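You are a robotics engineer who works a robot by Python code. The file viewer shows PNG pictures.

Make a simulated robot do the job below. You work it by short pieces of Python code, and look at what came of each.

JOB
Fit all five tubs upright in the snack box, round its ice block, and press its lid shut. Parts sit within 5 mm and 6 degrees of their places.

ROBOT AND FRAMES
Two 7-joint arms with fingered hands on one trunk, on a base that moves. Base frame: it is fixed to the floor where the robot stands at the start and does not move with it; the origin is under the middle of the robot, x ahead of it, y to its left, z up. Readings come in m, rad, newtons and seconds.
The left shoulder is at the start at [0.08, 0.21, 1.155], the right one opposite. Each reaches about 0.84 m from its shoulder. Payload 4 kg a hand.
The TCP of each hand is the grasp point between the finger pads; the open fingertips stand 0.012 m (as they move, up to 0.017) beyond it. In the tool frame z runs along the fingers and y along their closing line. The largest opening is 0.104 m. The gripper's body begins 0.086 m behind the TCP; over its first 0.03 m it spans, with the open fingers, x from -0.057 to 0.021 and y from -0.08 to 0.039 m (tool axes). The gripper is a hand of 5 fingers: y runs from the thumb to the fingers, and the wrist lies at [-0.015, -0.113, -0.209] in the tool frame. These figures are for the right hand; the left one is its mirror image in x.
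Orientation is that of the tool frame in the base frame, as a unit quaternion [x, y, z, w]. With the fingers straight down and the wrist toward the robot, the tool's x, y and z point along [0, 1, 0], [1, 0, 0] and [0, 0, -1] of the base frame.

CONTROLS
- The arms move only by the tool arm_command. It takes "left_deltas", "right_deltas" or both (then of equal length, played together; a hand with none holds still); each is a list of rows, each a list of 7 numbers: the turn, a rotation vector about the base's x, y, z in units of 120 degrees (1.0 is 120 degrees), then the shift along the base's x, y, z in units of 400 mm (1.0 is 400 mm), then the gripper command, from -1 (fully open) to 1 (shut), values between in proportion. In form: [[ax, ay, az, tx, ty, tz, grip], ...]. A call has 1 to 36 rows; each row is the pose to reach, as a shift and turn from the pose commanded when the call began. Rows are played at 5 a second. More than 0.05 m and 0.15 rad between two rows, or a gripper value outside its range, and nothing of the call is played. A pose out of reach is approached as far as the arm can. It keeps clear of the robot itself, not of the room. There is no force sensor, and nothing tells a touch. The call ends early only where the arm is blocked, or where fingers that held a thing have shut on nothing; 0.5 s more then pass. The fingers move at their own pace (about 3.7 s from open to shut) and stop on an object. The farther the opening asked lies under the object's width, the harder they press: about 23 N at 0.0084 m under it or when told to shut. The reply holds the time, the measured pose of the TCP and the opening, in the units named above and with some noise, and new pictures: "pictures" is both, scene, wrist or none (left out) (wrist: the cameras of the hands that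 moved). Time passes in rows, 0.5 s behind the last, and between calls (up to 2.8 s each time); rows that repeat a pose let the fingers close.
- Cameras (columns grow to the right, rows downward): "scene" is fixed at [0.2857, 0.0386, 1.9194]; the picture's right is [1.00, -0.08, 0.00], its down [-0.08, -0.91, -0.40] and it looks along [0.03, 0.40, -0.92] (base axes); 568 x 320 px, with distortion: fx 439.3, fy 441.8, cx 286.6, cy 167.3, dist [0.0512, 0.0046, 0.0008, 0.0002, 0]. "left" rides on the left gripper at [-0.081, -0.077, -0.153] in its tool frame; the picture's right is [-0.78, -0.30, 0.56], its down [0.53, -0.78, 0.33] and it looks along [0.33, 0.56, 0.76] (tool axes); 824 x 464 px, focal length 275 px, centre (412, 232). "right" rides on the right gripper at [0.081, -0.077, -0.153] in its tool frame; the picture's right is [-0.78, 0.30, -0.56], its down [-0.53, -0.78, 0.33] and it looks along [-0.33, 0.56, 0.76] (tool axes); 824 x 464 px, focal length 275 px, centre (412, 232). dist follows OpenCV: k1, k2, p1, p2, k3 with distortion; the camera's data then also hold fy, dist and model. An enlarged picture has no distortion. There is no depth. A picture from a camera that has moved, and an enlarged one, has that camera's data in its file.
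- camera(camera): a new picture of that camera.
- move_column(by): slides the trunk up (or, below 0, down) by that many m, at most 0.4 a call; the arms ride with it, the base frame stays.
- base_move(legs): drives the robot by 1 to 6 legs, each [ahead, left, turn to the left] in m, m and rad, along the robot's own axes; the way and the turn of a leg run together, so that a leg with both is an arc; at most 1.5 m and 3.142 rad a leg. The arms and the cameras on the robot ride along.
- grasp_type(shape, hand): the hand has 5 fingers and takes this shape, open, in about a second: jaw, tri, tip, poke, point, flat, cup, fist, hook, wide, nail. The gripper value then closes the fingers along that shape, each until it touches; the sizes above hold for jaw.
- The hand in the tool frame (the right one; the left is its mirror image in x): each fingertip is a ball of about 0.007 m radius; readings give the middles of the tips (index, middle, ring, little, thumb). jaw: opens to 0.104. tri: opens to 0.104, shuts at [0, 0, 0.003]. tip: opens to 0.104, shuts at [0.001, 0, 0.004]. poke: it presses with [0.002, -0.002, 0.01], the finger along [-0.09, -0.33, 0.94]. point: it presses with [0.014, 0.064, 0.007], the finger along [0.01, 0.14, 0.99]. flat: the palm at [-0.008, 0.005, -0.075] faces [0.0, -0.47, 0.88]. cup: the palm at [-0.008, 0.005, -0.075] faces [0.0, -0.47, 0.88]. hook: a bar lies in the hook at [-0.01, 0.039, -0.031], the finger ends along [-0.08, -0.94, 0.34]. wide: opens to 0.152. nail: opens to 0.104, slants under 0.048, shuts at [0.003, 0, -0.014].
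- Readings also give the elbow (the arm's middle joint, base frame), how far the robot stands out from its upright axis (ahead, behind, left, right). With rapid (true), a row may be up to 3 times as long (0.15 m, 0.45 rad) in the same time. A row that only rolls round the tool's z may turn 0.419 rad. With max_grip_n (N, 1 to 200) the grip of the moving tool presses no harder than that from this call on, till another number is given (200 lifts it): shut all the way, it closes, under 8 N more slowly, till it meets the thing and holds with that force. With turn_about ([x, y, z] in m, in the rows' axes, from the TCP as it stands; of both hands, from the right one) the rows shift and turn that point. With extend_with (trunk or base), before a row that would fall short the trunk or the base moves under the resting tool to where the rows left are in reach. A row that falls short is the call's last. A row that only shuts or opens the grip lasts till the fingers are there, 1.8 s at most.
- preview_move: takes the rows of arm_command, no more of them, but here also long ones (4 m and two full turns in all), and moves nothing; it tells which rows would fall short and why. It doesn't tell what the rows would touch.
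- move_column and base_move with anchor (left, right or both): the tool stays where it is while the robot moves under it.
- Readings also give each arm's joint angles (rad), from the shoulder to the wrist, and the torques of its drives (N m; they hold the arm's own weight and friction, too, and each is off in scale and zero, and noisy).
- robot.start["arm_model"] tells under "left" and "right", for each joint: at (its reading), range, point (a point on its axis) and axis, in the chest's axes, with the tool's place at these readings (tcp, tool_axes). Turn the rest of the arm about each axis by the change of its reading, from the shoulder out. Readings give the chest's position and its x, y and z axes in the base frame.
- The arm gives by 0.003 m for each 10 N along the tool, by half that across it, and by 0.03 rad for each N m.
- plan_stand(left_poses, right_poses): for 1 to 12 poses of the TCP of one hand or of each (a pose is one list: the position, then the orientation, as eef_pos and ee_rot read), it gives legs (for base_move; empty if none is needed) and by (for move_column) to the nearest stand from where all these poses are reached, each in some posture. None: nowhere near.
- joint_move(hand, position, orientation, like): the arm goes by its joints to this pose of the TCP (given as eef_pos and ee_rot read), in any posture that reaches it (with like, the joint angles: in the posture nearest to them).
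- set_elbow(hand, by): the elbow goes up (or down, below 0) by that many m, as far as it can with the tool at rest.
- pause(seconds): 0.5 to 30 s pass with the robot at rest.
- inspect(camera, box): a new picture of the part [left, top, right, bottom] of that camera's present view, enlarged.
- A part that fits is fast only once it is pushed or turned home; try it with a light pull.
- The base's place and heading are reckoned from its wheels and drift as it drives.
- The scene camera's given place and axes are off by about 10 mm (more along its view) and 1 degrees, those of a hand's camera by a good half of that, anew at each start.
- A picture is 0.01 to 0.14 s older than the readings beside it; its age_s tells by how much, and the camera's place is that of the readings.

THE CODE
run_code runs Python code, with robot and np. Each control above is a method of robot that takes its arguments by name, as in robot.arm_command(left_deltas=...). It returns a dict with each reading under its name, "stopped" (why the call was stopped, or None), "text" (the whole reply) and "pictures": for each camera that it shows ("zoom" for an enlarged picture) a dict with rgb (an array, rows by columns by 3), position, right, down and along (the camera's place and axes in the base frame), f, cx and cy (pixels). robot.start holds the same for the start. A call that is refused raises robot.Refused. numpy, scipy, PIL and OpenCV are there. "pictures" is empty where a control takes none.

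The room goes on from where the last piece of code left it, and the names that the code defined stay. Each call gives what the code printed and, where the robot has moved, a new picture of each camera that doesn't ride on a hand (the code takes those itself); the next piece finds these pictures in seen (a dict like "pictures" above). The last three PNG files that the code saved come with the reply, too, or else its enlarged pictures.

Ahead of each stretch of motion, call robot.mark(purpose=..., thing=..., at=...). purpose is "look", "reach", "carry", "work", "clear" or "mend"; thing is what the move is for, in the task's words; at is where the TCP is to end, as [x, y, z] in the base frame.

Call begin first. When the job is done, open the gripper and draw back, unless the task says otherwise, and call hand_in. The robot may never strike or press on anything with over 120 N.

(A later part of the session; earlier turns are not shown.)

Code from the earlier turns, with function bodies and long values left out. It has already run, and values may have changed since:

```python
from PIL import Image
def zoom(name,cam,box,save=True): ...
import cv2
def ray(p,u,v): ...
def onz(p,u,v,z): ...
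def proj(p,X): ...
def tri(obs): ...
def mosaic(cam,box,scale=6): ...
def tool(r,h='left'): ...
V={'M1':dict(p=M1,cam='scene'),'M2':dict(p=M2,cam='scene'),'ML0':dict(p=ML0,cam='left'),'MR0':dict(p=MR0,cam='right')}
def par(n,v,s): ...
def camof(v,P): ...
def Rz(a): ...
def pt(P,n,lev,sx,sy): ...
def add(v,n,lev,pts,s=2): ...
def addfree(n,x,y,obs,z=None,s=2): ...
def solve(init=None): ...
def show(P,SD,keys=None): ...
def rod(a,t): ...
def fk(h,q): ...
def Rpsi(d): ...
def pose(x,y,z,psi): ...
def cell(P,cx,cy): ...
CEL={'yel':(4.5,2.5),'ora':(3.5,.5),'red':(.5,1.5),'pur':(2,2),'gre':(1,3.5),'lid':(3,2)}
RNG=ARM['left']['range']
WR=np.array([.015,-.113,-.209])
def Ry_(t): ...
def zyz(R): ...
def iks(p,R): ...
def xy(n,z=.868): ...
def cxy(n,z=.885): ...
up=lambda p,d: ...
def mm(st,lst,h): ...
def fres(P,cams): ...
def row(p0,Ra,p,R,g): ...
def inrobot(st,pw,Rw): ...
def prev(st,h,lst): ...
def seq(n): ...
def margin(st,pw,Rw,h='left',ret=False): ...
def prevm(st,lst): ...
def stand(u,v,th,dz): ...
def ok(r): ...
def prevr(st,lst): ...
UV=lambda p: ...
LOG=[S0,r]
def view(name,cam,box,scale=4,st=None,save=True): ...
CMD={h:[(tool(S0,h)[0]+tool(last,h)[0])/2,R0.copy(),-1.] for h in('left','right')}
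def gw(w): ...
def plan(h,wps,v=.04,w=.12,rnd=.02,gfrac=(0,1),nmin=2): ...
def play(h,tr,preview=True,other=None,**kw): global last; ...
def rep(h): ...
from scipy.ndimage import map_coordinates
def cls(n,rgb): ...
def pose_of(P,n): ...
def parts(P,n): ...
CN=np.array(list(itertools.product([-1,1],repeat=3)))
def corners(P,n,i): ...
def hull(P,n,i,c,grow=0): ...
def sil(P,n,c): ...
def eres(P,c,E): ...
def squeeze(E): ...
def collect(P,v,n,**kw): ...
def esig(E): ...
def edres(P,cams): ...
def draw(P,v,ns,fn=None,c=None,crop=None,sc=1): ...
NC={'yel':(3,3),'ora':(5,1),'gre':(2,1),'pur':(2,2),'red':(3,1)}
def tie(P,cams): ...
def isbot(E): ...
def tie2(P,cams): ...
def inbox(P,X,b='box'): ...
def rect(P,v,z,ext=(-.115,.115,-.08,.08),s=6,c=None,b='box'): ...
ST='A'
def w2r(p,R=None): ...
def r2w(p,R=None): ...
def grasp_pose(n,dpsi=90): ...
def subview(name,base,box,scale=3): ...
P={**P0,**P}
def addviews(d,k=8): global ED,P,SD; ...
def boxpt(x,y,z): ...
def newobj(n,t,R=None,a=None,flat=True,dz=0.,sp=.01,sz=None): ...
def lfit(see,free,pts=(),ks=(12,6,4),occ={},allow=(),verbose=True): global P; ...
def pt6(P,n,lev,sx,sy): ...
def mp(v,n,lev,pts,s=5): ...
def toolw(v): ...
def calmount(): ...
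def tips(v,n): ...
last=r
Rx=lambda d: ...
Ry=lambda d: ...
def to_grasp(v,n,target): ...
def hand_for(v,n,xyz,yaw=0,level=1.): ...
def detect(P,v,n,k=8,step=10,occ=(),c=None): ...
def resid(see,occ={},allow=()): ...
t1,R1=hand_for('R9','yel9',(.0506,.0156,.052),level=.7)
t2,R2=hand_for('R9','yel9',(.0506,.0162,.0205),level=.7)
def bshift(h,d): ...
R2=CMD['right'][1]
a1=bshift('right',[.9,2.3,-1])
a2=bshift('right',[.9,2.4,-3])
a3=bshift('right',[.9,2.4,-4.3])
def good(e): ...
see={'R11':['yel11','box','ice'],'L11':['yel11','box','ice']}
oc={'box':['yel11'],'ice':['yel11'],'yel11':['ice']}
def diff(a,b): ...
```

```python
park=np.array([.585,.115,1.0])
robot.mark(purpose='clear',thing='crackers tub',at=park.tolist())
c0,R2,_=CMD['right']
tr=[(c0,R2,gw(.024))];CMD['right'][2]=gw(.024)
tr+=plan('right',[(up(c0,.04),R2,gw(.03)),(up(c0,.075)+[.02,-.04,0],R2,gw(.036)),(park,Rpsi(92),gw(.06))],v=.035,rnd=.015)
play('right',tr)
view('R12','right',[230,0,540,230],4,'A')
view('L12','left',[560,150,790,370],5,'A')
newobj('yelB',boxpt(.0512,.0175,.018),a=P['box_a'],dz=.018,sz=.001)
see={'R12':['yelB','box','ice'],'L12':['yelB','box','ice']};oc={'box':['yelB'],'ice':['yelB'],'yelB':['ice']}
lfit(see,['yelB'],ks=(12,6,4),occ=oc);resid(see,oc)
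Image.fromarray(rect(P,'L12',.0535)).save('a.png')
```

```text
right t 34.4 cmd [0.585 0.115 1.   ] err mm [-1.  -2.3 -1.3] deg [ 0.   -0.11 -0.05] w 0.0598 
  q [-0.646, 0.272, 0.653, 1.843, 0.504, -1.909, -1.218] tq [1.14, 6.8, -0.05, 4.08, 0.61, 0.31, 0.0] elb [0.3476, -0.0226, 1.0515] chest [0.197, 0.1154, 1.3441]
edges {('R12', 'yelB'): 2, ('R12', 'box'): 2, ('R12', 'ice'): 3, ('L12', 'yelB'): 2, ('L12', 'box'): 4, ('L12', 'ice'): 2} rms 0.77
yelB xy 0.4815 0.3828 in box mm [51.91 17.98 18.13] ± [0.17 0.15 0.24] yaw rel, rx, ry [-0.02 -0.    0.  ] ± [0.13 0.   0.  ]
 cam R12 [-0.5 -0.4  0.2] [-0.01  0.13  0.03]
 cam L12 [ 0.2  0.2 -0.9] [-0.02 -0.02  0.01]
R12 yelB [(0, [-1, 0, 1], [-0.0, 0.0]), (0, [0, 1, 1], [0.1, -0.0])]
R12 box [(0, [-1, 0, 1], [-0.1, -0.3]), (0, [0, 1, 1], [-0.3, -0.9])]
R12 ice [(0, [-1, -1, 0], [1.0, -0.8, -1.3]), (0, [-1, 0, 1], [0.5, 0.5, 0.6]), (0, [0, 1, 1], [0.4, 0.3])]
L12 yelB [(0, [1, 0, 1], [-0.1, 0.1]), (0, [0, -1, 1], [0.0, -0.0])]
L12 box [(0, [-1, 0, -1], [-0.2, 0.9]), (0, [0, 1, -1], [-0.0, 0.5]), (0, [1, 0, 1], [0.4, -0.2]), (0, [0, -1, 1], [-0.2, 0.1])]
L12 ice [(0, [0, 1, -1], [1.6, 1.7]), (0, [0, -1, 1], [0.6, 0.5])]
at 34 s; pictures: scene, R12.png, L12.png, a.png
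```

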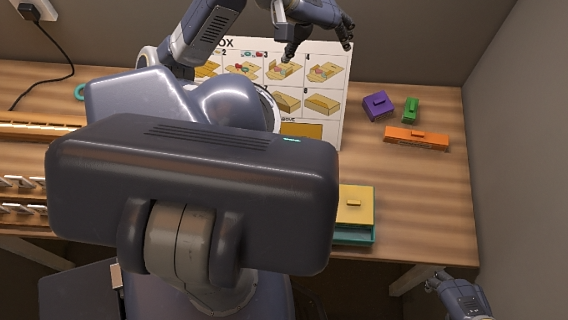

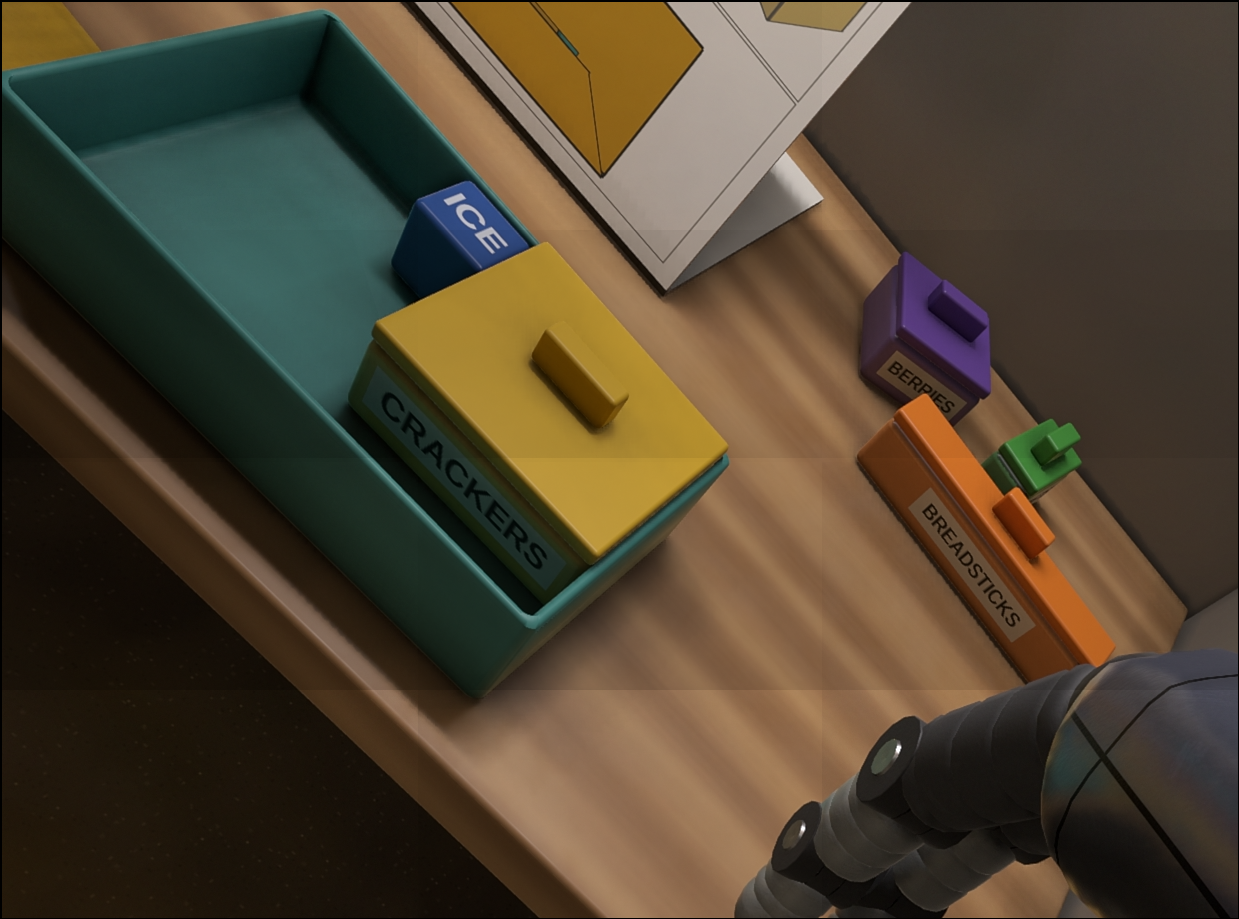

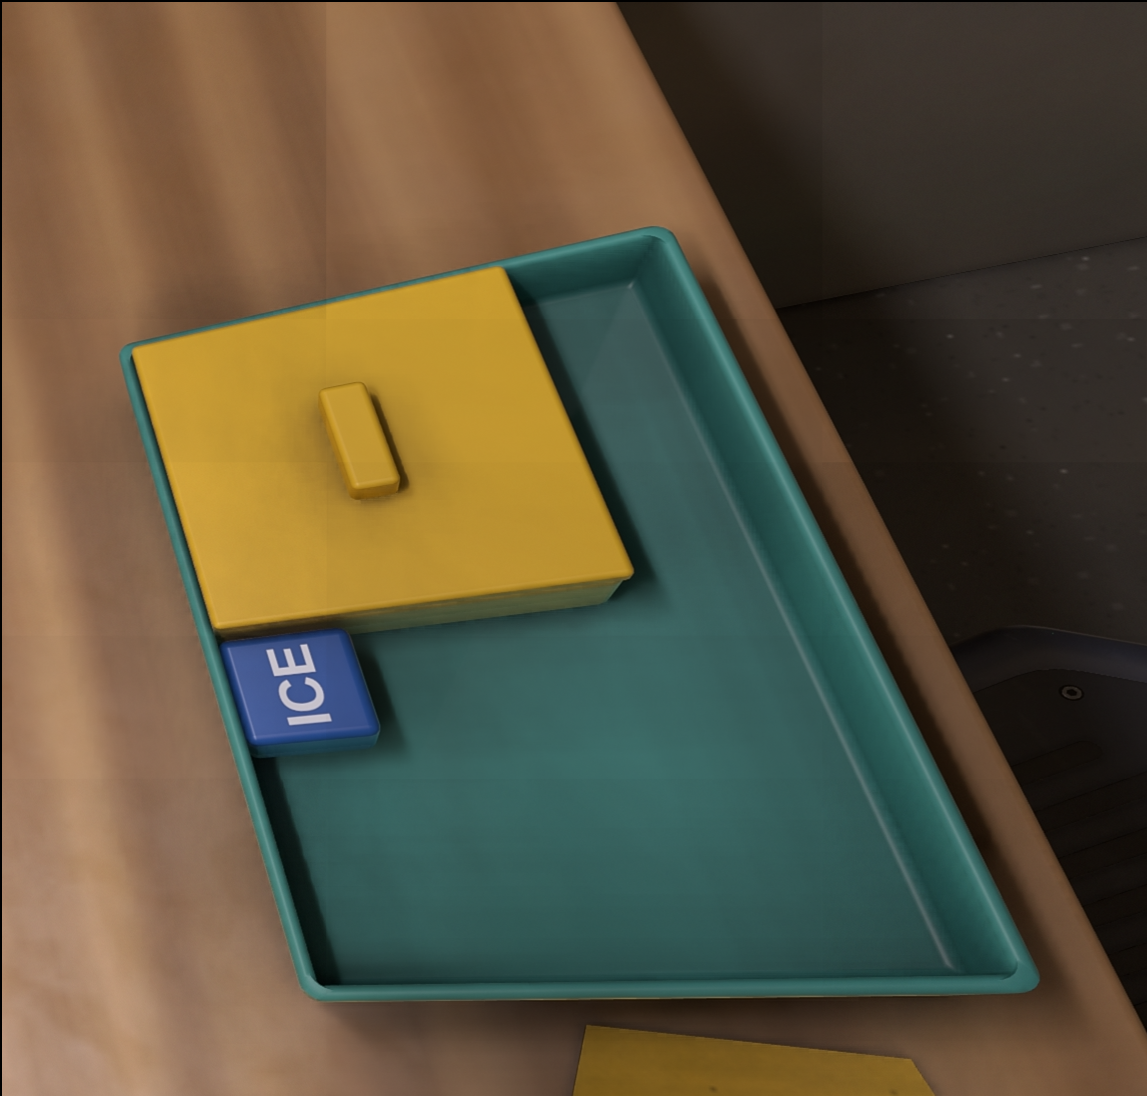

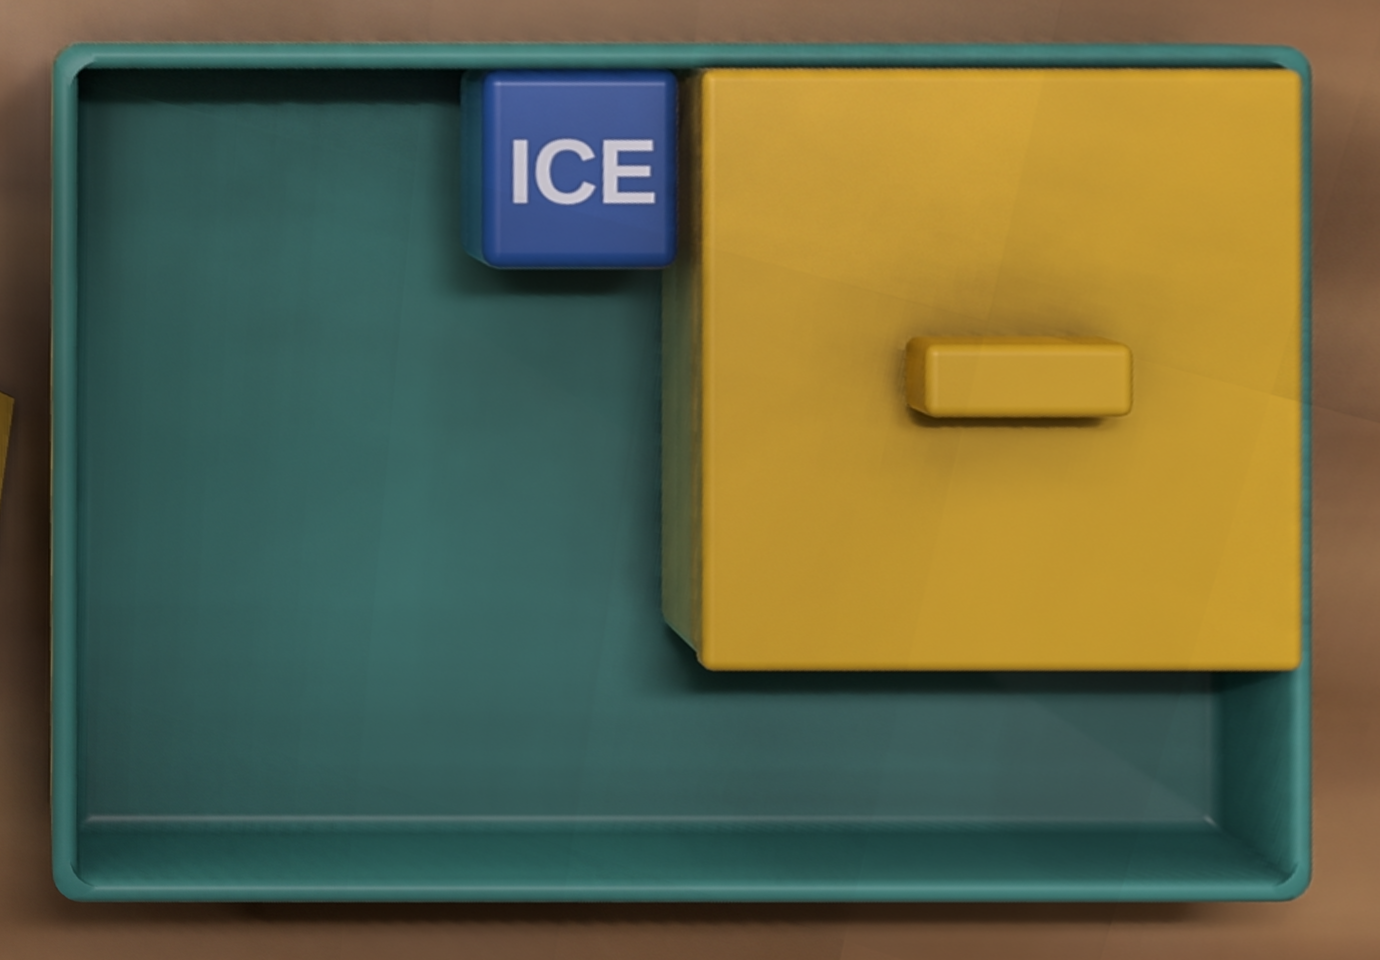

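```python
for n in NC: P[n+'_L'],P[n+'_W']=NC[n][0]*.034-.0022,NC[n][1]*.034-.0022
P['fl']=.018
def chest(r=None): r=r or last;return np.array(r['chest position']),np.array(r['chest axes']).T
def fkw(h,q):
    c,A=chest();p,R,ps,ax=fk(h,q);return c+A@p,A@R,c+ps@A.T
def ikw(p,R): c,A=chest();q,E=iks(A.T@(p-c),A.T@R);return q,c+E@A.T
g,Rg=grasp_pose('ora');Rg=Rg@Rx(-4)
p0,Ra,_=CMD['left']
print(robot.preview_move(left_deltas=[row(p0,Ra,up(g,.1),Rg,0),row(p0,Ra,g,Rg,0)])['text'])
q0=np.array(last['left_joint angles'])
for tgt in ([.62,.545,1.0],[.66,.555,.97]):
    q,E=ikw(np.array(tgt),Rg);mg=np.minimum(q-RNG[:,0],RNG[:,1]-q).min(1)
    for i in np.where((mg>.15)&(q[:,5]<0))[0][::2]:
        tr=[fkw('left',q0+(q[i]-q0)*s) for s in np.linspace(0,1,21)]
        T_=np.array([UV(t[0]) for t in tr]);W_=np.array([UV(t[2][5]) for t in tr]);E_=np.array([UV(t[2][3]) for t in tr])
        d=T_[-1]-T_[0];d/=np.linalg.norm(d);dev=np.linalg.norm(np.cross(T_-T_[0],d),axis=1).max()
        print(tgt,q[i].round(2),'elb',UV(E[i]).round(2),'dev',dev.round(2),'tcp',T_.min(0).round(2),T_.max(0).round(2),'elb min',E_.min(0).round(2))
```

```text
left hand would fall short: row 1, 2 (row 1: joint 1 at its end (1 is at the shoulder); short by 0.119 m and 0.332 rad; another posture of the arm reaches the last pose; with extend_with the robot looks for a place from which the rows are in reach)
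left fingertips at the last pose, as now bent (base frame): [[0.704, 0.61, 0.873], [0.688, 0.616, 0.872], [0.672, 0.622, 0.876], [0.656, 0.622, 0.895], [0.665, 0.5, 0.866]]
[0.62, 0.545, 1.0] [ 0.21  0.35 -0.14  1.67 -0.55 -1.6   0.91] elb [0.24 0.42 1.05] dev 0.26 tcp [0.23 0.52 0.88] [0.51 0.65 1.25] elb min [-0.02  0.35  1.04]
[0.62, 0.545, 1.0] [ 0.6   0.41 -0.65  1.67 -0.4  -1.67  1.04] elb [0.22 0.46 1.06] dev 0.28 tcp [0.22 0.46 0.89] [0.51 0.65 1.25] elb min [-0.03  0.34  1.04]
[0.62, 0.545, 1.0] [ 0.84  0.52 -1.    1.67 -0.24 -1.72  1.19] elb [0.21 0.51 1.08] dev 0.28 tcp [0.23 0.42 0.92] [0.52 0.65 1.25] elb min [-0.03  0.34  1.04]
[0.62, 0.545, 1.0] [ 0.96  0.66 -1.24  1.67 -0.08 -1.75  1.35] elb [0.2  0.55 1.1 ] dev 0.28 tcp [0.24 0.39 0.95] [0.54 0.65 1.25] elb min [-0.03  0.34  1.04]
[0.62, 0.545, 1.0] [ 1.01  0.81 -1.42  1.67  0.09 -1.74  1.5 ] elb [0.2  0.59 1.14] dev 0.28 tcp [0.25 0.37 0.97] [0.56 0.65 1.25] elb min [-0.03  0.35  1.04]
[0.62, 0.545, 1.0] [ 1.03  0.97 -1.57  1.67  0.26 -1.72  1.66] elb [0.2  0.62 1.17] dev 0.3 tcp [0.26 0.34 1.  ] [0.58 0.65 1.25] elb min [-0.02  0.35  1.04]
[0.62, 0.545, 1.0] [ 1.02  1.12 -1.71  1.67  0.42 -1.67  1.81] elb [0.21 0.64 1.22] dev 0.34 tcp [0.26 0.32 1.  ] [0.6  0.65 1.25] elb min [-0.02  0.35  1.04]
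[0.62, 0.545, 1.0] [ 0.98  1.27 -1.84  1.67  0.56 -1.59  1.94] elb [0.22 0.66 1.26] dev 0.38 tcp [0.27 0.29 1.  ] [0.61 0.65 1.25] elb min [-0.02  0.36  1.04]
[0.62, 0.545, 1.0] [ 0.93  1.42 -1.97  1.67  0.7  -1.5   2.07] elb [0.24 0.66 1.31] dev 0.43 tcp [0.28 0.24 1.  ] [0.62 0.65 1.25] elb min [-0.02  0.36  1.04]
[0.62, 0.545, 1.0] [ 0.86  1.56 -2.1   1.67  0.83 -1.39  2.18] elb [0.26 0.66 1.35] dev 0.48 tcp [0.28 0.2  1.  ] [0.61 0.65 1.25] elb min [-0.01  0.36  1.04]
[0.62, 0.545, 1.0] [ 0.77  1.69 -2.25  1.67  0.95 -1.27  2.28] elb [0.29 0.65 1.39] dev 0.53 tcp [0.28 0.14 1.  ] [0.6  0.65 1.25] elb min [-0.01  0.36  1.04]
[0.62, 0.545, 1.0] [ 0.67  1.8  -2.41  1.67  1.06 -1.14  2.37] elb [0.31 0.62 1.43] dev 0.57 tcp [0.28 0.09 0.99] [0.58 0.65 1.27] elb min [-0.01  0.36  1.04]
[0.62, 0.545, 1.0] [-0.58  1.69  2.25  1.67 -1.94 -0.19  0.36] elb [0.46 0.29 1.39] dev 0.33 tcp [0.15 0.61 0.85] [0.51 0.78 1.25] elb min [-0.    0.26  1.04]
[0.62, 0.545, 1.0] [-0.67  1.56  2.1   1.67 -1.67 -0.34  0.22] elb [0.45 0.26 1.35] dev 0.29 tcp [0.2  0.62 0.87] [0.51 0.77 1.25] elb min [-0.    0.25  1.04]
[0.62, 0.545, 1.0] [-0.74  1.42  1.96  1.67 -1.52 -0.49  0.21] elb [0.44 0.24 1.31] dev 0.26 tcp [0.24 0.62 0.88] [0.51 0.76 1.25] elb min [-0.    0.24  1.04]
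[0.62, 0.545, 1.0] [-0.79  1.27  1.84  1.67 -1.4  -0.65  0.24] elb [0.43 0.23 1.26] dev 0.23 tcp [0.26 0.62 0.89] [0.51 0.75 1.25] elb min [-0.    0.23  1.04]
[0.62, 0.545, 1.0] [-0.82  1.12  1.71  1.67 -1.3  -0.8   0.3 ] elb [0.41 0.23 1.22] dev 0.22 tcp [0.27 0.62 0.9 ] [0.51 0.74 1.25] elb min [-0.    0.23  1.04]
[0.62, 0.545, 1.0] [-0.83  0.97  1.57  1.67 -1.2  -0.94  0.36] elb [0.38 0.24 1.17] dev 0.2 tcp [0.28 0.62 0.9 ] [0.51 0.72 1.25] elb min [-0.    0.24  1.04]
[0.62, 0.545, 1.0] [-0.82  0.81  1.42  1.67 -1.1  -1.09  0.43] elb [0.36 0.26 1.14] dev 0.2 tcp [0.28 0.62 0.91] [0.51 0.71 1.25] elb min [-0.    0.26  1.04]
[0.62, 0.545, 1.0] [-0.76  0.66  1.24  1.67 -0.99 -1.22  0.52] elb [0.33 0.28 1.1 ] dev 0.19 tcp [0.27 0.62 0.91] [0.51 0.7  1.25] elb min [-0.    0.28  1.04]
[0.62, 0.545, 1.0] [-0.64  0.52  1.    1.67 -0.88 -1.34  0.61] elb [0.3  0.32 1.08] dev 0.2 tcp [0.27 0.62 0.9 ] [0.51 0.68 1.25] elb min [-0.    0.32  1.04]
[0.62, 0.545, 1.0] [-0.4   0.41  0.65  1.67 -0.76 -1.46  0.72] elb [0.28 0.35 1.06] dev 0.22 tcp [0.25 0.6  0.89] [0.51 0.67 1.25] elb min [-0.01  0.35  1.04]
[0.62, 0.545, 1.0] [-0.01  0.35  0.14  1.67 -0.62 -1.56  0.84] elb [0.25 0.4  1.05] dev 0.25 tcp [0.23 0.55 0.88] [0.51 0.65 1.25] elb min [-0.02  0.36  1.04]
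[0.66, 0.555, 0.97] [ 0.19  0.43 -0.13  1.45 -0.55 -1.49  0.98] elb [0.26 0.43 1.06] dev 0.28 tcp [0.23 0.51 0.85] [0.55 0.67 1.25] elb min [-0.02  0.36  1.04]
[0.66, 0.555, 0.97] [ 0.49  0.48 -0.55  1.45 -0.4  -1.55  1.11] elb [0.25 0.47 1.07] dev 0.29 tcp [0.23 0.46 0.86] [0.55 0.67 1.25] elb min [-0.02  0.35  1.04]
[0.66, 0.555, 0.97] [ 0.69  0.57 -0.89  1.45 -0.25 -1.59  1.24] elb [0.24 0.51 1.08] dev 0.29 tcp [0.24 0.42 0.89] [0.55 0.67 1.25] elb min [-0.03  0.35  1.04]
[0.66, 0.555, 0.97] [ 0.82  0.69 -1.15  1.45 -0.08 -1.62  1.38] elb [0.23 0.55 1.11] dev 0.3 tcp [0.24 0.39 0.92] [0.57 0.67 1.25] elb min [-0.03  0.35  1.04]
[0.66, 0.555, 0.97] [ 0.88  0.82 -1.35  1.45  0.08 -1.62  1.51] elb [0.23 0.58 1.14] dev 0.3 tcp [0.25 0.36 0.95] [0.59 0.67 1.25] elb min [-0.02  0.35  1.04]
[0.66, 0.555, 0.97] [ 0.9   0.96 -1.52  1.45  0.24 -1.59  1.65] elb [0.23 0.61 1.17] dev 0.33 tcp [0.26 0.33 0.97] [0.61 0.66 1.25] elb min [-0.02  0.35  1.04]
[0.66, 0.555, 0.97] [ 0.9   1.09 -1.68  1.45  0.4  -1.55  1.78] elb [0.24 0.63 1.21] dev 0.36 tcp [0.27 0.3  0.97] [0.62 0.66 1.25] elb min [-0.02  0.36  1.04]
[0.66, 0.555, 0.97] [ 0.87  1.23 -1.83  1.45  0.55 -1.49  1.91] elb [0.25 0.65 1.25] dev 0.41 tcp [0.27 0.27 0.97] [0.63 0.66 1.25] elb min [-0.02  0.36  1.04]
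[0.66, 0.555, 0.97] [ 0.83  1.36 -1.97  1.45  0.69 -1.41  2.02] elb [0.27 0.65 1.29] dev 0.45 tcp [0.28 0.22 0.97] [0.64 0.66 1.25] elb min [-0.02  0.36  1.04]
[0.66, 0.555, 0.97] [ 0.76  1.48 -2.12  1.45  0.83 -1.31  2.12] elb [0.29 0.65 1.33] dev 0.5 tcp [0.28 0.17 0.97] [0.63 0.66 1.25] elb min [-0.01  0.36  1.04]
[0.66, 0.555, 0.97] [ 0.68  1.6  -2.27  1.45  0.96 -1.2   2.21] elb [0.31 0.64 1.36] dev 0.55 tcp [0.28 0.12 0.96] [0.62 0.66 1.25] elb min [-0.01  0.36  1.04]
[0.66, 0.555, 0.97] [-0.45  1.64  2.35  1.45 -2.7  -0.19  1.08] elb [0.47 0.33 1.38] dev 0.43 tcp [0.05 0.59 0.82] [0.55 0.8  1.25] elb min [-0.    0.28  1.04]
[0.66, 0.555, 0.97] [-0.54  1.54  2.19  1.45 -2.11 -0.28  0.63] elb [0.47 0.3  1.34] dev 0.38 tcp [0.13 0.61 0.82] [0.55 0.79 1.25] elb min [-0.    0.27  1.04]
[0.66, 0.555, 0.97] [-0.61  1.42  2.04  1.45 -1.81 -0.41  0.48] elb [0.46 0.28 1.31] dev 0.33 tcp [0.18 0.62 0.82] [0.55 0.78 1.25] elb min [-0.    0.26  1.04]
[0.66, 0.555, 0.97] [-0.66  1.29  1.89  1.45 -1.61 -0.55  0.44] elb [0.44 0.26 1.27] dev 0.3 tcp [0.21 0.62 0.83] [0.55 0.77 1.25] elb min [-0.    0.26  1.04]
[0.66, 0.555, 0.97] [-0.7   1.16  1.75  1.45 -1.46 -0.69  0.44] elb [0.43 0.26 1.23] dev 0.28 tcp [0.24 0.62 0.84] [0.55 0.75 1.25] elb min [-0.    0.26  1.04]
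[0.66, 0.555, 0.97] [-0.72  1.02  1.6   1.45 -1.33 -0.82  0.48] elb [0.41 0.26 1.19] dev 0.26 tcp [0.25 0.62 0.85] [0.55 0.74 1.25] elb min [-0.    0.26  1.04]
[0.66, 0.555, 0.97] [-0.71  0.88  1.43  1.45 -1.21 -0.96  0.53] elb [0.38 0.27 1.15] dev 0.24 tcp [0.26 0.62 0.86] [0.55 0.73 1.25] elb min [-0.    0.27  1.04]
[0.66, 0.555, 0.97] [-0.66  0.74  1.25  1.45 -1.09 -1.08  0.6 ] elb [0.36 0.29 1.12] dev 0.24 tcp [0.26 0.62 0.86] [0.55 0.71 1.25] elb min [-0.    0.29  1.04]
[0.66, 0.555, 0.97] [-0.57  0.62  1.02  1.45 -0.96 -1.2   0.68] elb [0.33 0.32 1.09] dev 0.24 tcp [0.26 0.62 0.86] [0.55 0.7  1.25] elb min [-0.    0.32  1.04]
[0.66, 0.555, 0.97] [-0.4   0.51  0.72  1.45 -0.83 -1.31  0.77] elb [0.31 0.35 1.07] dev 0.24 tcp [0.25 0.61 0.85] [0.55 0.68 1.25] elb min [-0.01  0.34  1.04]
[0.66, 0.555, 0.97] [-0.14  0.44  0.33  1.45 -0.7  -1.4   0.87] elb [0.28 0.39 1.06] dev 0.26 tcp [0.24 0.57 0.85] [0.55 0.67 1.25] elb min [-0.01  0.36  1.04]
at 34 s; pictures: scene
```

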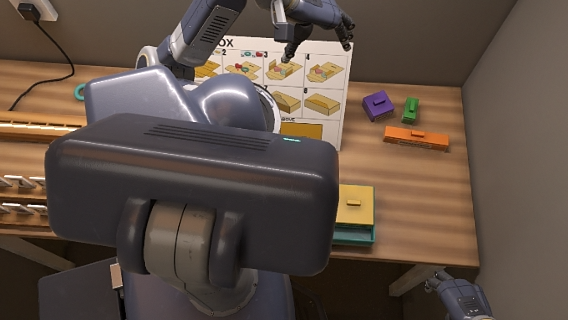

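```python
W=fkw('left',np.array([0,0,np.radians(6),2.0,0,-1,0]))[2][5]
Rw=Rpsi(48)@Rx(-3);pw=W-Rw@WR;print(UV(W),UV(pw))
robot.mark(purpose='reach',thing='breadsticks tub',at=g.tolist())
r=robot.grasp_type(shape='tri',hand='left');last=r;LOG.append(r)
c0=CMD['left'][0]
mid=c0+(pw-c0)*[.5,.5,.35]
play('left',plan('left',[(mid,Rpsi(28),gw(.07)),(pw,Rw,gw(.04))],v=.04))
print(last['left_fingertips'])
p=robot.camera(camera='left')['pictures']['left'];Image.fromarray(p['rgb']).save('left.png')
```

```text
[0.393  0.4798 1.1875] [0.4708 0.5772 0.9847]
left t 38.7 cmd [0.5664 0.4837 0.9847] err mm [-2.4 -1.2  1.8] deg [0.11 0.12 0.17] w 0.0386 
  q [-1.66, -0.604, 1.347, 2.021, -0.035, -1.527, 1.119] tq [-0.15, -4.34, 2.8, 4.47, -0.67, 0.48, -0.16] elb [0.2025, 0.505, 1.1003] chest [0.198, 0.116, 1.3442]
[[-0.01, 0.027, 0.0039], [0.0089, 0.0269, 0.0036], [0.0247, -0.0069, -0.0548], [0.0347, -0.0091, -0.0617], [0.0001, -0.0282, 0.0028]]
at 39 s; pictures: scene, left.png
```

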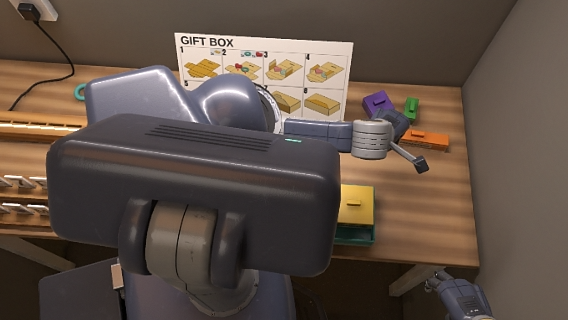

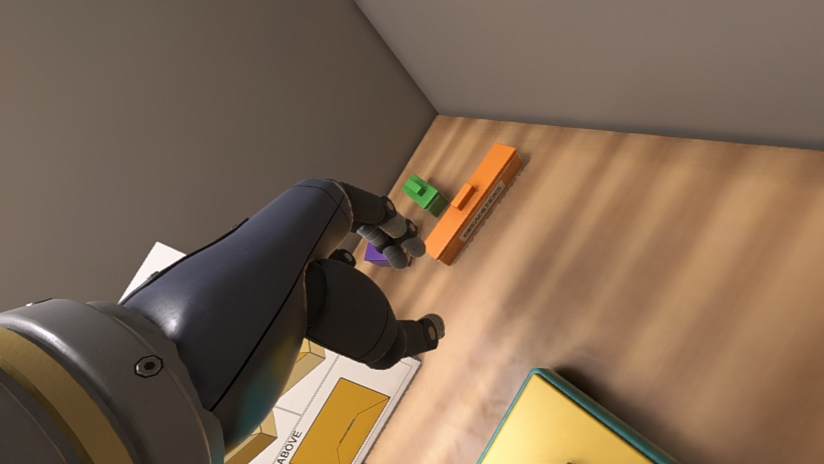

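```python
view('L13','left',[360,120,700,464],3,'A',save=False)
q0=np.array(last['left_joint angles'])
p0,Ra,_=CMD['left']
print(robot.preview_move(left_deltas=[row(p0,Ra,up(g,.08),Rg,0),row(p0,Ra,g,Rg,0)])['text'].split('\n')[0])
out=[]
for tgt,RR in (([.62,.52,.98],Rpsi(62)@Rx(-4)),([.66,.55,.96],Rg),([.59,.50,.98],Rpsi(55)@Rx(-4))):
    q,E=ikw(np.array(tgt),RR);mg=np.minimum(q-RNG[:,0],RNG[:,1]-q).min(1)
    for i in np.where((mg>.15)&(q[:,5]<0)&(np.abs(q[:,1])<.8))[0]:
        tr=[fkw('left',q0+(q[i]-q0)*s) for s in np.linspace(0,1,21)]
        T_=np.array([UV(t[0]) for t in tr]);d=T_[-1]-T_[0];d/=np.linalg.norm(d);dev=np.linalg.norm(np.cross(T_-T_[0],d),axis=1).max()
        out.append((dev,tgt,q[i].round(2),UV(E[i]).round(2),T_.min(0).round(2),T_.max(0).round(2)))
for o in sorted(out,key=lambda o:o[0])[:24]: print(*o)
```

```text
every row is in reach
0.011697724130291012 [0.59, 0.5, 0.98] [-1.14  0.49  1.55  1.89 -0.67 -1.16  0.23] [0.26 0.26 1.08] [0.47 0.57 0.98] [0.49 0.6  0.99]
0.011741026096554832 [0.59, 0.5, 0.98] [-1.14  0.58  1.61  1.89 -0.7  -1.1   0.16] [0.28 0.24 1.09] [0.47 0.57 0.98] [0.49 0.6  0.99]
0.01309400350423913 [0.59, 0.5, 0.98] [-1.13  0.66  1.66  1.89 -0.73 -1.05  0.09] [0.29 0.23 1.11] [0.47 0.57 0.98] [0.49 0.6  0.99]
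0.013770070507642519 [0.59, 0.5, 0.98] [-1.13  0.41  1.48  1.89 -0.64 -1.21  0.3 ] [0.24 0.27 1.07] [0.47 0.57 0.97] [0.49 0.6  0.99]
0.014829206919637607 [0.59, 0.5, 0.98] [-1.12  0.75  1.71  1.89 -0.75 -0.99  0.01] [0.31 0.22 1.13] [0.47 0.57 0.98] [0.5  0.6  0.99]
0.018207058452102323 [0.59, 0.5, 0.98] [-1.1   0.33  1.39  1.89 -0.6  -1.26  0.38] [0.23 0.29 1.06] [0.47 0.57 0.97] [0.49 0.6  0.99]
0.024918897107129957 [0.62, 0.52, 0.98] [-0.95  0.77  1.55  1.73 -0.92 -1.    0.22] [0.34 0.24 1.13] [0.47 0.57 0.96] [0.52 0.62 0.99]
0.02589025799874581 [0.59, 0.5, 0.98] [-1.02  0.24  1.25  1.89 -0.56 -1.31  0.45] [0.21 0.32 1.05] [0.46 0.57 0.96] [0.49 0.6  0.99]
0.028779872117988027 [0.62, 0.52, 0.98] [-0.94  0.69  1.48  1.73 -0.88 -1.06  0.27] [0.32 0.25 1.11] [0.47 0.57 0.96] [0.52 0.62 0.99]
0.03323862987121359 [0.62, 0.52, 0.98] [-0.92  0.61  1.4   1.73 -0.84 -1.12  0.33] [0.31 0.26 1.1 ] [0.47 0.57 0.95] [0.52 0.62 0.99]
0.038480859513735435 [0.62, 0.52, 0.98] [-0.89  0.53  1.3   1.73 -0.8  -1.18  0.39] [0.29 0.28 1.08] [0.47 0.57 0.95] [0.52 0.62 0.99]
0.03992352376804581 [0.59, 0.5, 0.98] [-0.85  0.17  1.02  1.89 -0.52 -1.35  0.52] [0.2  0.34 1.05] [0.45 0.57 0.95] [0.49 0.6  0.99]
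0.04482121801238606 [0.62, 0.52, 0.98] [-0.84  0.46  1.19  1.73 -0.75 -1.23  0.45] [0.28 0.3  1.07] [0.46 0.57 0.94] [0.52 0.62 0.99]
0.05285885698089611 [0.62, 0.52, 0.98] [-0.75  0.39  1.04  1.73 -0.7  -1.29  0.52] [0.26 0.32 1.06] [0.45 0.57 0.93] [0.52 0.62 0.99]
0.06314079965414003 [0.62, 0.52, 0.98] [-0.62  0.32  0.85  1.73 -0.65 -1.34  0.58] [0.25 0.34 1.06] [0.44 0.56 0.92] [0.52 0.62 0.99]
0.06845994201257218 [0.59, 0.5, 0.98] [-0.4   0.11  0.51  1.89 -0.47 -1.39  0.6 ] [0.19 0.36 1.04] [0.43 0.55 0.93] [0.49 0.6  0.99]
0.07393514378421552 [0.66, 0.55, 0.96] [-0.69  0.73  1.27  1.44 -1.09 -1.06  0.63] [0.35 0.29 1.12] [0.46 0.57 0.91] [0.55 0.66 0.99]
0.07621141757173515 [0.62, 0.52, 0.98] [-0.41  0.27  0.58  1.73 -0.6  -1.38  0.65] [0.24 0.36 1.05] [0.43 0.55 0.91] [0.52 0.62 0.99]
0.07917451739040864 [0.66, 0.55, 0.96] [-0.65  0.67  1.17  1.44 -1.03 -1.12  0.66] [0.34 0.3  1.1 ] [0.46 0.57 0.9 ] [0.55 0.66 0.99]
0.08552559722536636 [0.66, 0.55, 0.96] [-0.6   0.61  1.04  1.44 -0.97 -1.18  0.7 ] [0.33 0.32 1.09] [0.45 0.57 0.9 ] [0.55 0.66 0.99]
0.09152695905189334 [0.62, 0.52, 0.98] [-0.12  0.24  0.23  1.73 -0.54 -1.43  0.71] [0.23 0.38 1.05] [0.42 0.53 0.9 ] [0.52 0.62 0.99]
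0.09300876075706581 [0.66, 0.55, 0.96] [-0.53  0.55  0.91  1.44 -0.91 -1.24  0.75] [0.32 0.33 1.08] [0.44 0.57 0.89] [0.55 0.66 0.99]
0.10168541552674308 [0.66, 0.55, 0.96] [-0.44  0.5   0.75  1.44 -0.84 -1.29  0.79] [0.3  0.35 1.07] [0.44 0.57 0.89] [0.55 0.66 0.99]
0.10650430104397653 [0.62, 0.52, 0.98] [ 0.22  0.24 -0.17  1.73 -0.48 -1.47  0.78] [0.22 0.4  1.05] [0.41 0.5  0.89] [0.52 0.62 0.99]
at 39 s; pictures: scene, 343_zoom.png, 344_zoom.png, 345_zoom.png
```

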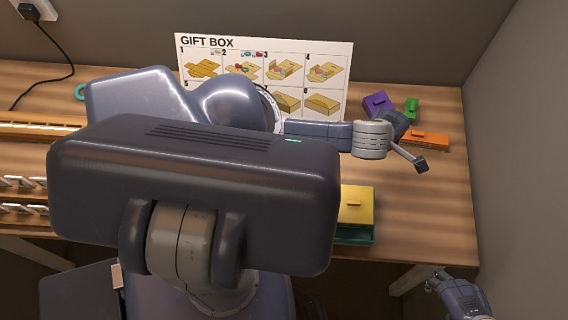

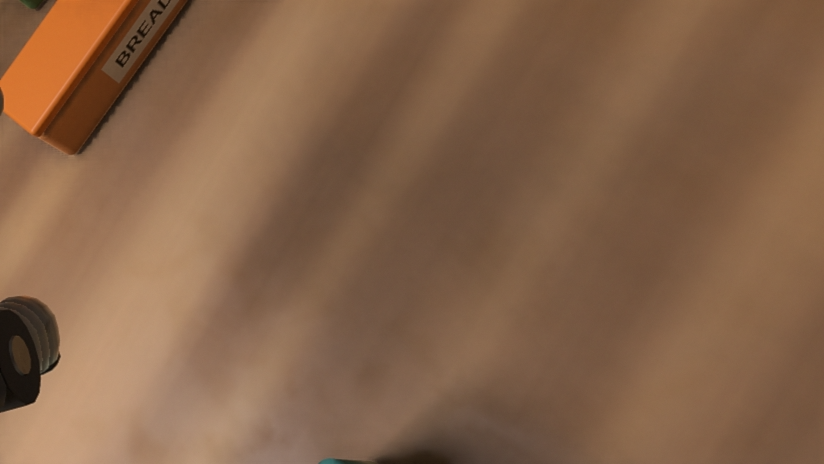

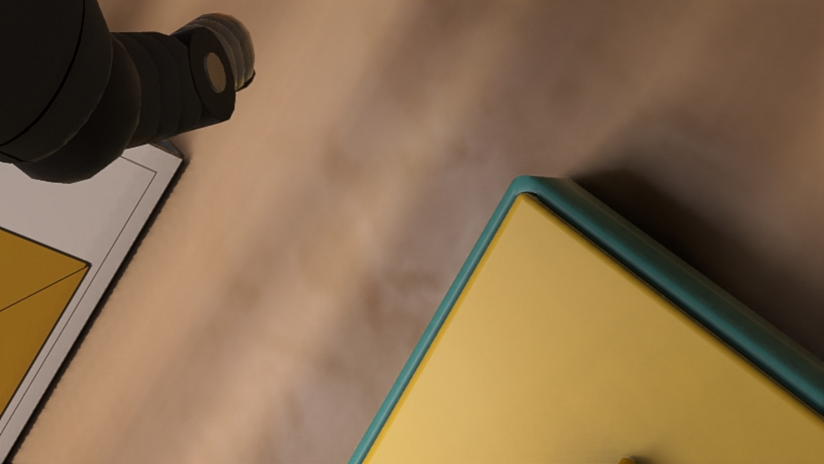

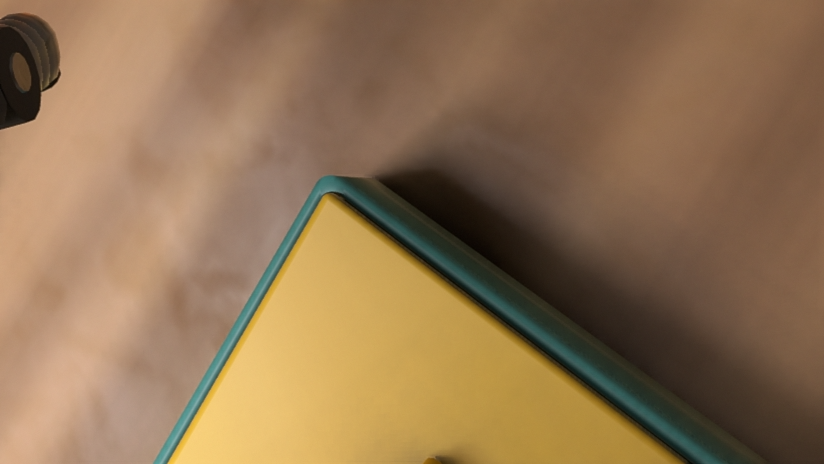

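```python
def pv(h,lst):
    p0,Ra,_=CMD[h];return robot.preview_move(**{h+'_deltas':[row(p0,Ra,p,R,0) for p,R in lst]})['text'].split('\n')[0]
def place_pose(n,dpsi=90):
    cx,cy=CEL[n];return w2r(boxpt((cx-3)*.034,(cy-2)*.034,.018+.048),Rpsi(np.degrees(P['box_a'])+dpsi))
def sq(n,d1,d2,Tl):
    a,Ra=grasp_pose(n,d1);b,Rb=place_pose(n,d2);Ra=Ra@Tl;Rb=Rb@Tl
    return [(up(a,.07),Ra),(a,Ra),(up(a,.085),Ra),(up(b,.065),Rb),(b,Rb),(up(b,.04),Rb)]
print(pv('left',sq('ora',90,90,Rx(-4))+sq('pur',90,90,Rx(-4))+sq('gre',-90,90,Ry(10)@Rx(-4))))
print(pv('left',sq('ora',90,90,Rx(-4))+sq('pur',90,0,Rx(-4))+sq('gre',-90,90,Ry(10)@Rx(-4))))
a,Ra=grasp_pose('gre',-90);print(UV(a+Ra@Ry(10)@Rx(-4)@WR),UV(a+Ra@WR))
newobj('ora1',[P['ora_x'],P['ora_y']],a=P['ora_a'],sp=.001);newobj('gre1',[P['gre_x'],P['gre_y']],a=P['gre_a'],sp=.001);newobj('pur1',[P['pur_x'],P['pur_y']],a=P['pur_a'],sp=.001)
see={'L13':['ora1','gre1','box','yelB'],'M1':['ora1','gre1'],'R12':['ora1','box','ice']};oc={'box':['yelB'],'ice':['yelB'],'gre1':['ora1']}
lfit(see,['ora1','gre1'],occ=oc);resid(see,oc);draw(P,'L13',see['L13'])
```

```text
every row is in reach
every row is in reach
[0.4333 0.7631 1.0709] [0.454  0.7948 1.0798]
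edges {('L13', 'ora1'): 4, ('L13', 'gre1'): 3, ('L13', 'box'): 1, ('L13', 'yelB'): 1, ('M1', 'ora1'): 2, ('M1', 'gre1'): 2, ('R12', 'ora1'): 2, ('R12', 'box'): 2, ('R12', 'ice'): 3} rms 0.69
ora1 xy 0.6868 0.5609 in box mm [221.7  230.14  -0.  ] ± [0.19 0.2  0.01] yaw rel, rx, ry [-5.98 -0.    0.  ] ± [0.16 0.   0.  ]
gre1 xy 0.6915 0.6473 in box mm [210.78 315.94  -0.  ] ± [0.2  0.25 0.01] yaw rel, rx, ry [78.46 -0.    0.  ] ± [0.32 0.   0.  ]
 cam L13 [-1.3 -1.3  0.2] [0.02 0.04 0.05]
 cam R12 [-0.5 -0.7  0.4] [0.   0.09 0.05]
L13 ora1 [(0, [0, 1, 1], [-0.3, -0.4]), (0, [1, 0, 1], [-0.1, 0.0]), (2, [0, 1, 1], [1.2, 0.5])]
L13 gre1 [(0, [0, 1, 1], [0.4, -0.2]), (0, [1, 0, 1], [-0.5, -0.4]), (0, [0, -1, 1], [0.2, -0.0])]
L13 box [(0, [0, 1, 1], [0.3, 0.4])]
L13 yelB [(0, [0, 1, 1], [-0.3, -0.3])]
M1 ora1 [(0, [1, 0, 1], [0.0, -0.3]), (0, [0, 1, 1], [-0.4, -0.1])]
M1 gre1 [(0, [0, -1, 1], [-0.3, 0.2]), (0, [1, 0, 1], [0.1, 0.4])]
R12 ora1 [(0, [0, 1, 1], [-0.2, -0.6]), (2, [0, 1, 1], [0.5, 0.1])]
R12 box [(0, [-1, 0, 1], [-0.2, -0.3]), (0, [0, 1, 1], [-0.3, -0.9])]
R12 ice [(0, [-1, -1, 0], [1.0, -1.3, -1.0]), (0, [-1, 0, 1], [0.5, 0.5, 0.6]), (0, [0, 1, 1], [0.4, 0.3])]
at 39 s; pictures: scene, L13_o.png
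```

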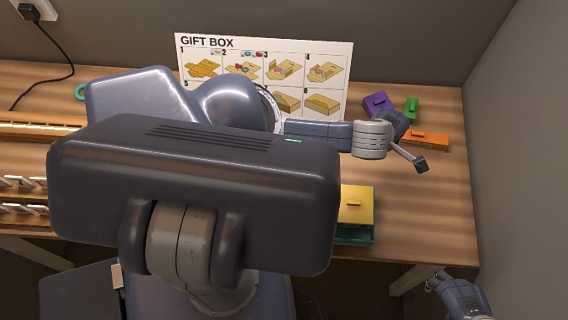

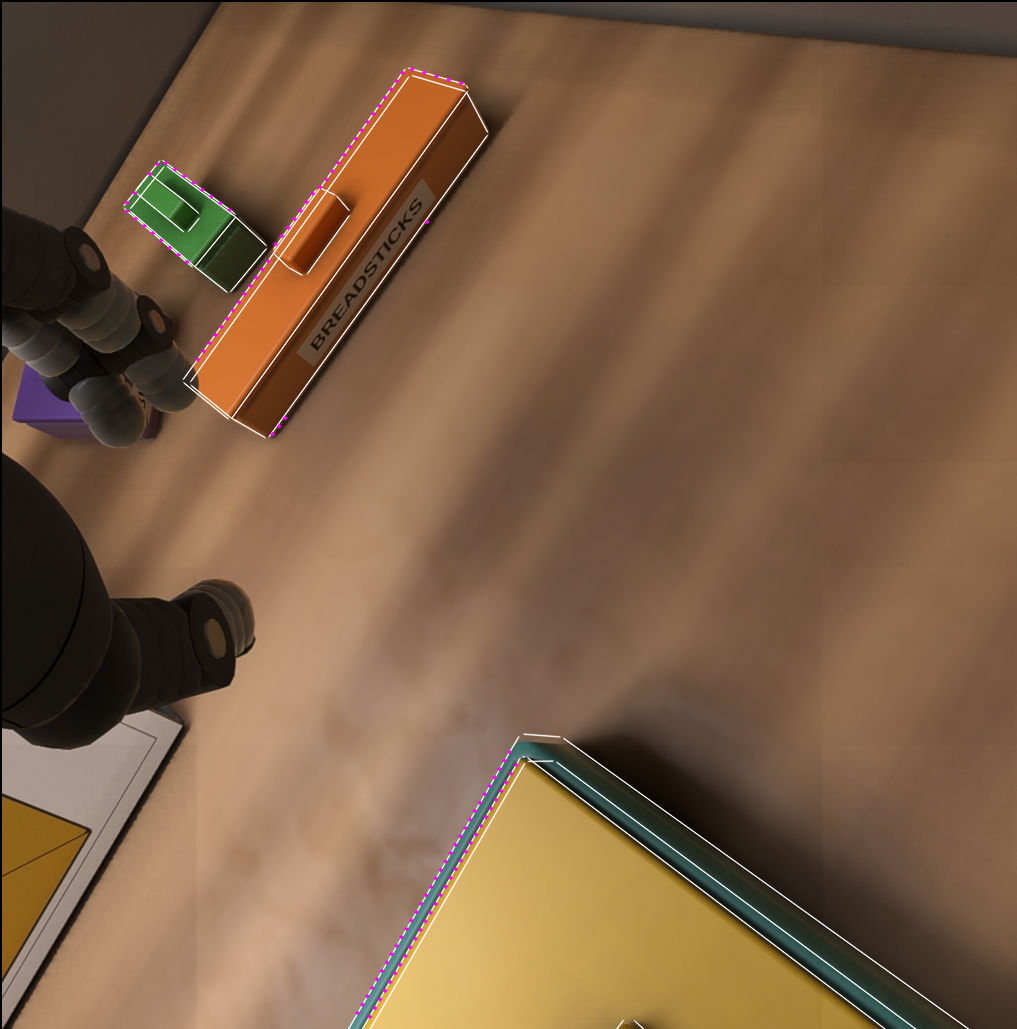

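```python
CMD['left'][0]=CMD['left'][0]+[-.0016,-.001,.0006]
g,Rg=grasp_pose('ora1');Rg=Rg@Rx(-4)
robot.mark(purpose='reach',thing='breadsticks tub',at=g.tolist())
play('left',plan('left',[(up(g,.075)+[-.02,-.012,0],Rg,gw(.03)),(up(g,.05),Rg,gw(.028)),(up(g,.018),Rg,gw(.028))],v=.03,w=.1));print(last['left_fingertips'])
view('L14','left',[300,150,600,400],4,'A')
view('R14','right',[230,0,540,230],4,'A',save=False);subview('R14b','R14',[420,60,557,190],6);Image.fromarray(V['R14b']['p']['rgb']).save('R14b.png')
view('M14','scene',[360,80,470,165],6)
```

```text
NOT PLAYED left hand would fall short: row 3, 4, 5, 6, 7, 8, 9 (row 3: joint 1 at its end (1 is at the shoulder); short by 0.017 m and 0.052 rad; another posture of the arm reaches the last pose; with extend_with the robot looks for a place from which the rows are in reach)
left fingertips at the last pose, as now bent (base frame): [[0.699, 0.581, 0.887], [0.682, 0.586, 0.887], [0.656, 0.554, 0.944], [0.645, 0.555, 0.951], [0.675, 0.531, 0.885]]
[[-0.01, 0.027, 0.0039], [0.0089, 0.0269, 0.0036], [0.0247, -0.0069, -0.0548], [0.0347, -0.0091, -0.0617], [0.0001, -0.0282, 0.0028]]
at 39 s; pictures: scene, L14.png, R14b.png, M14.png
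```

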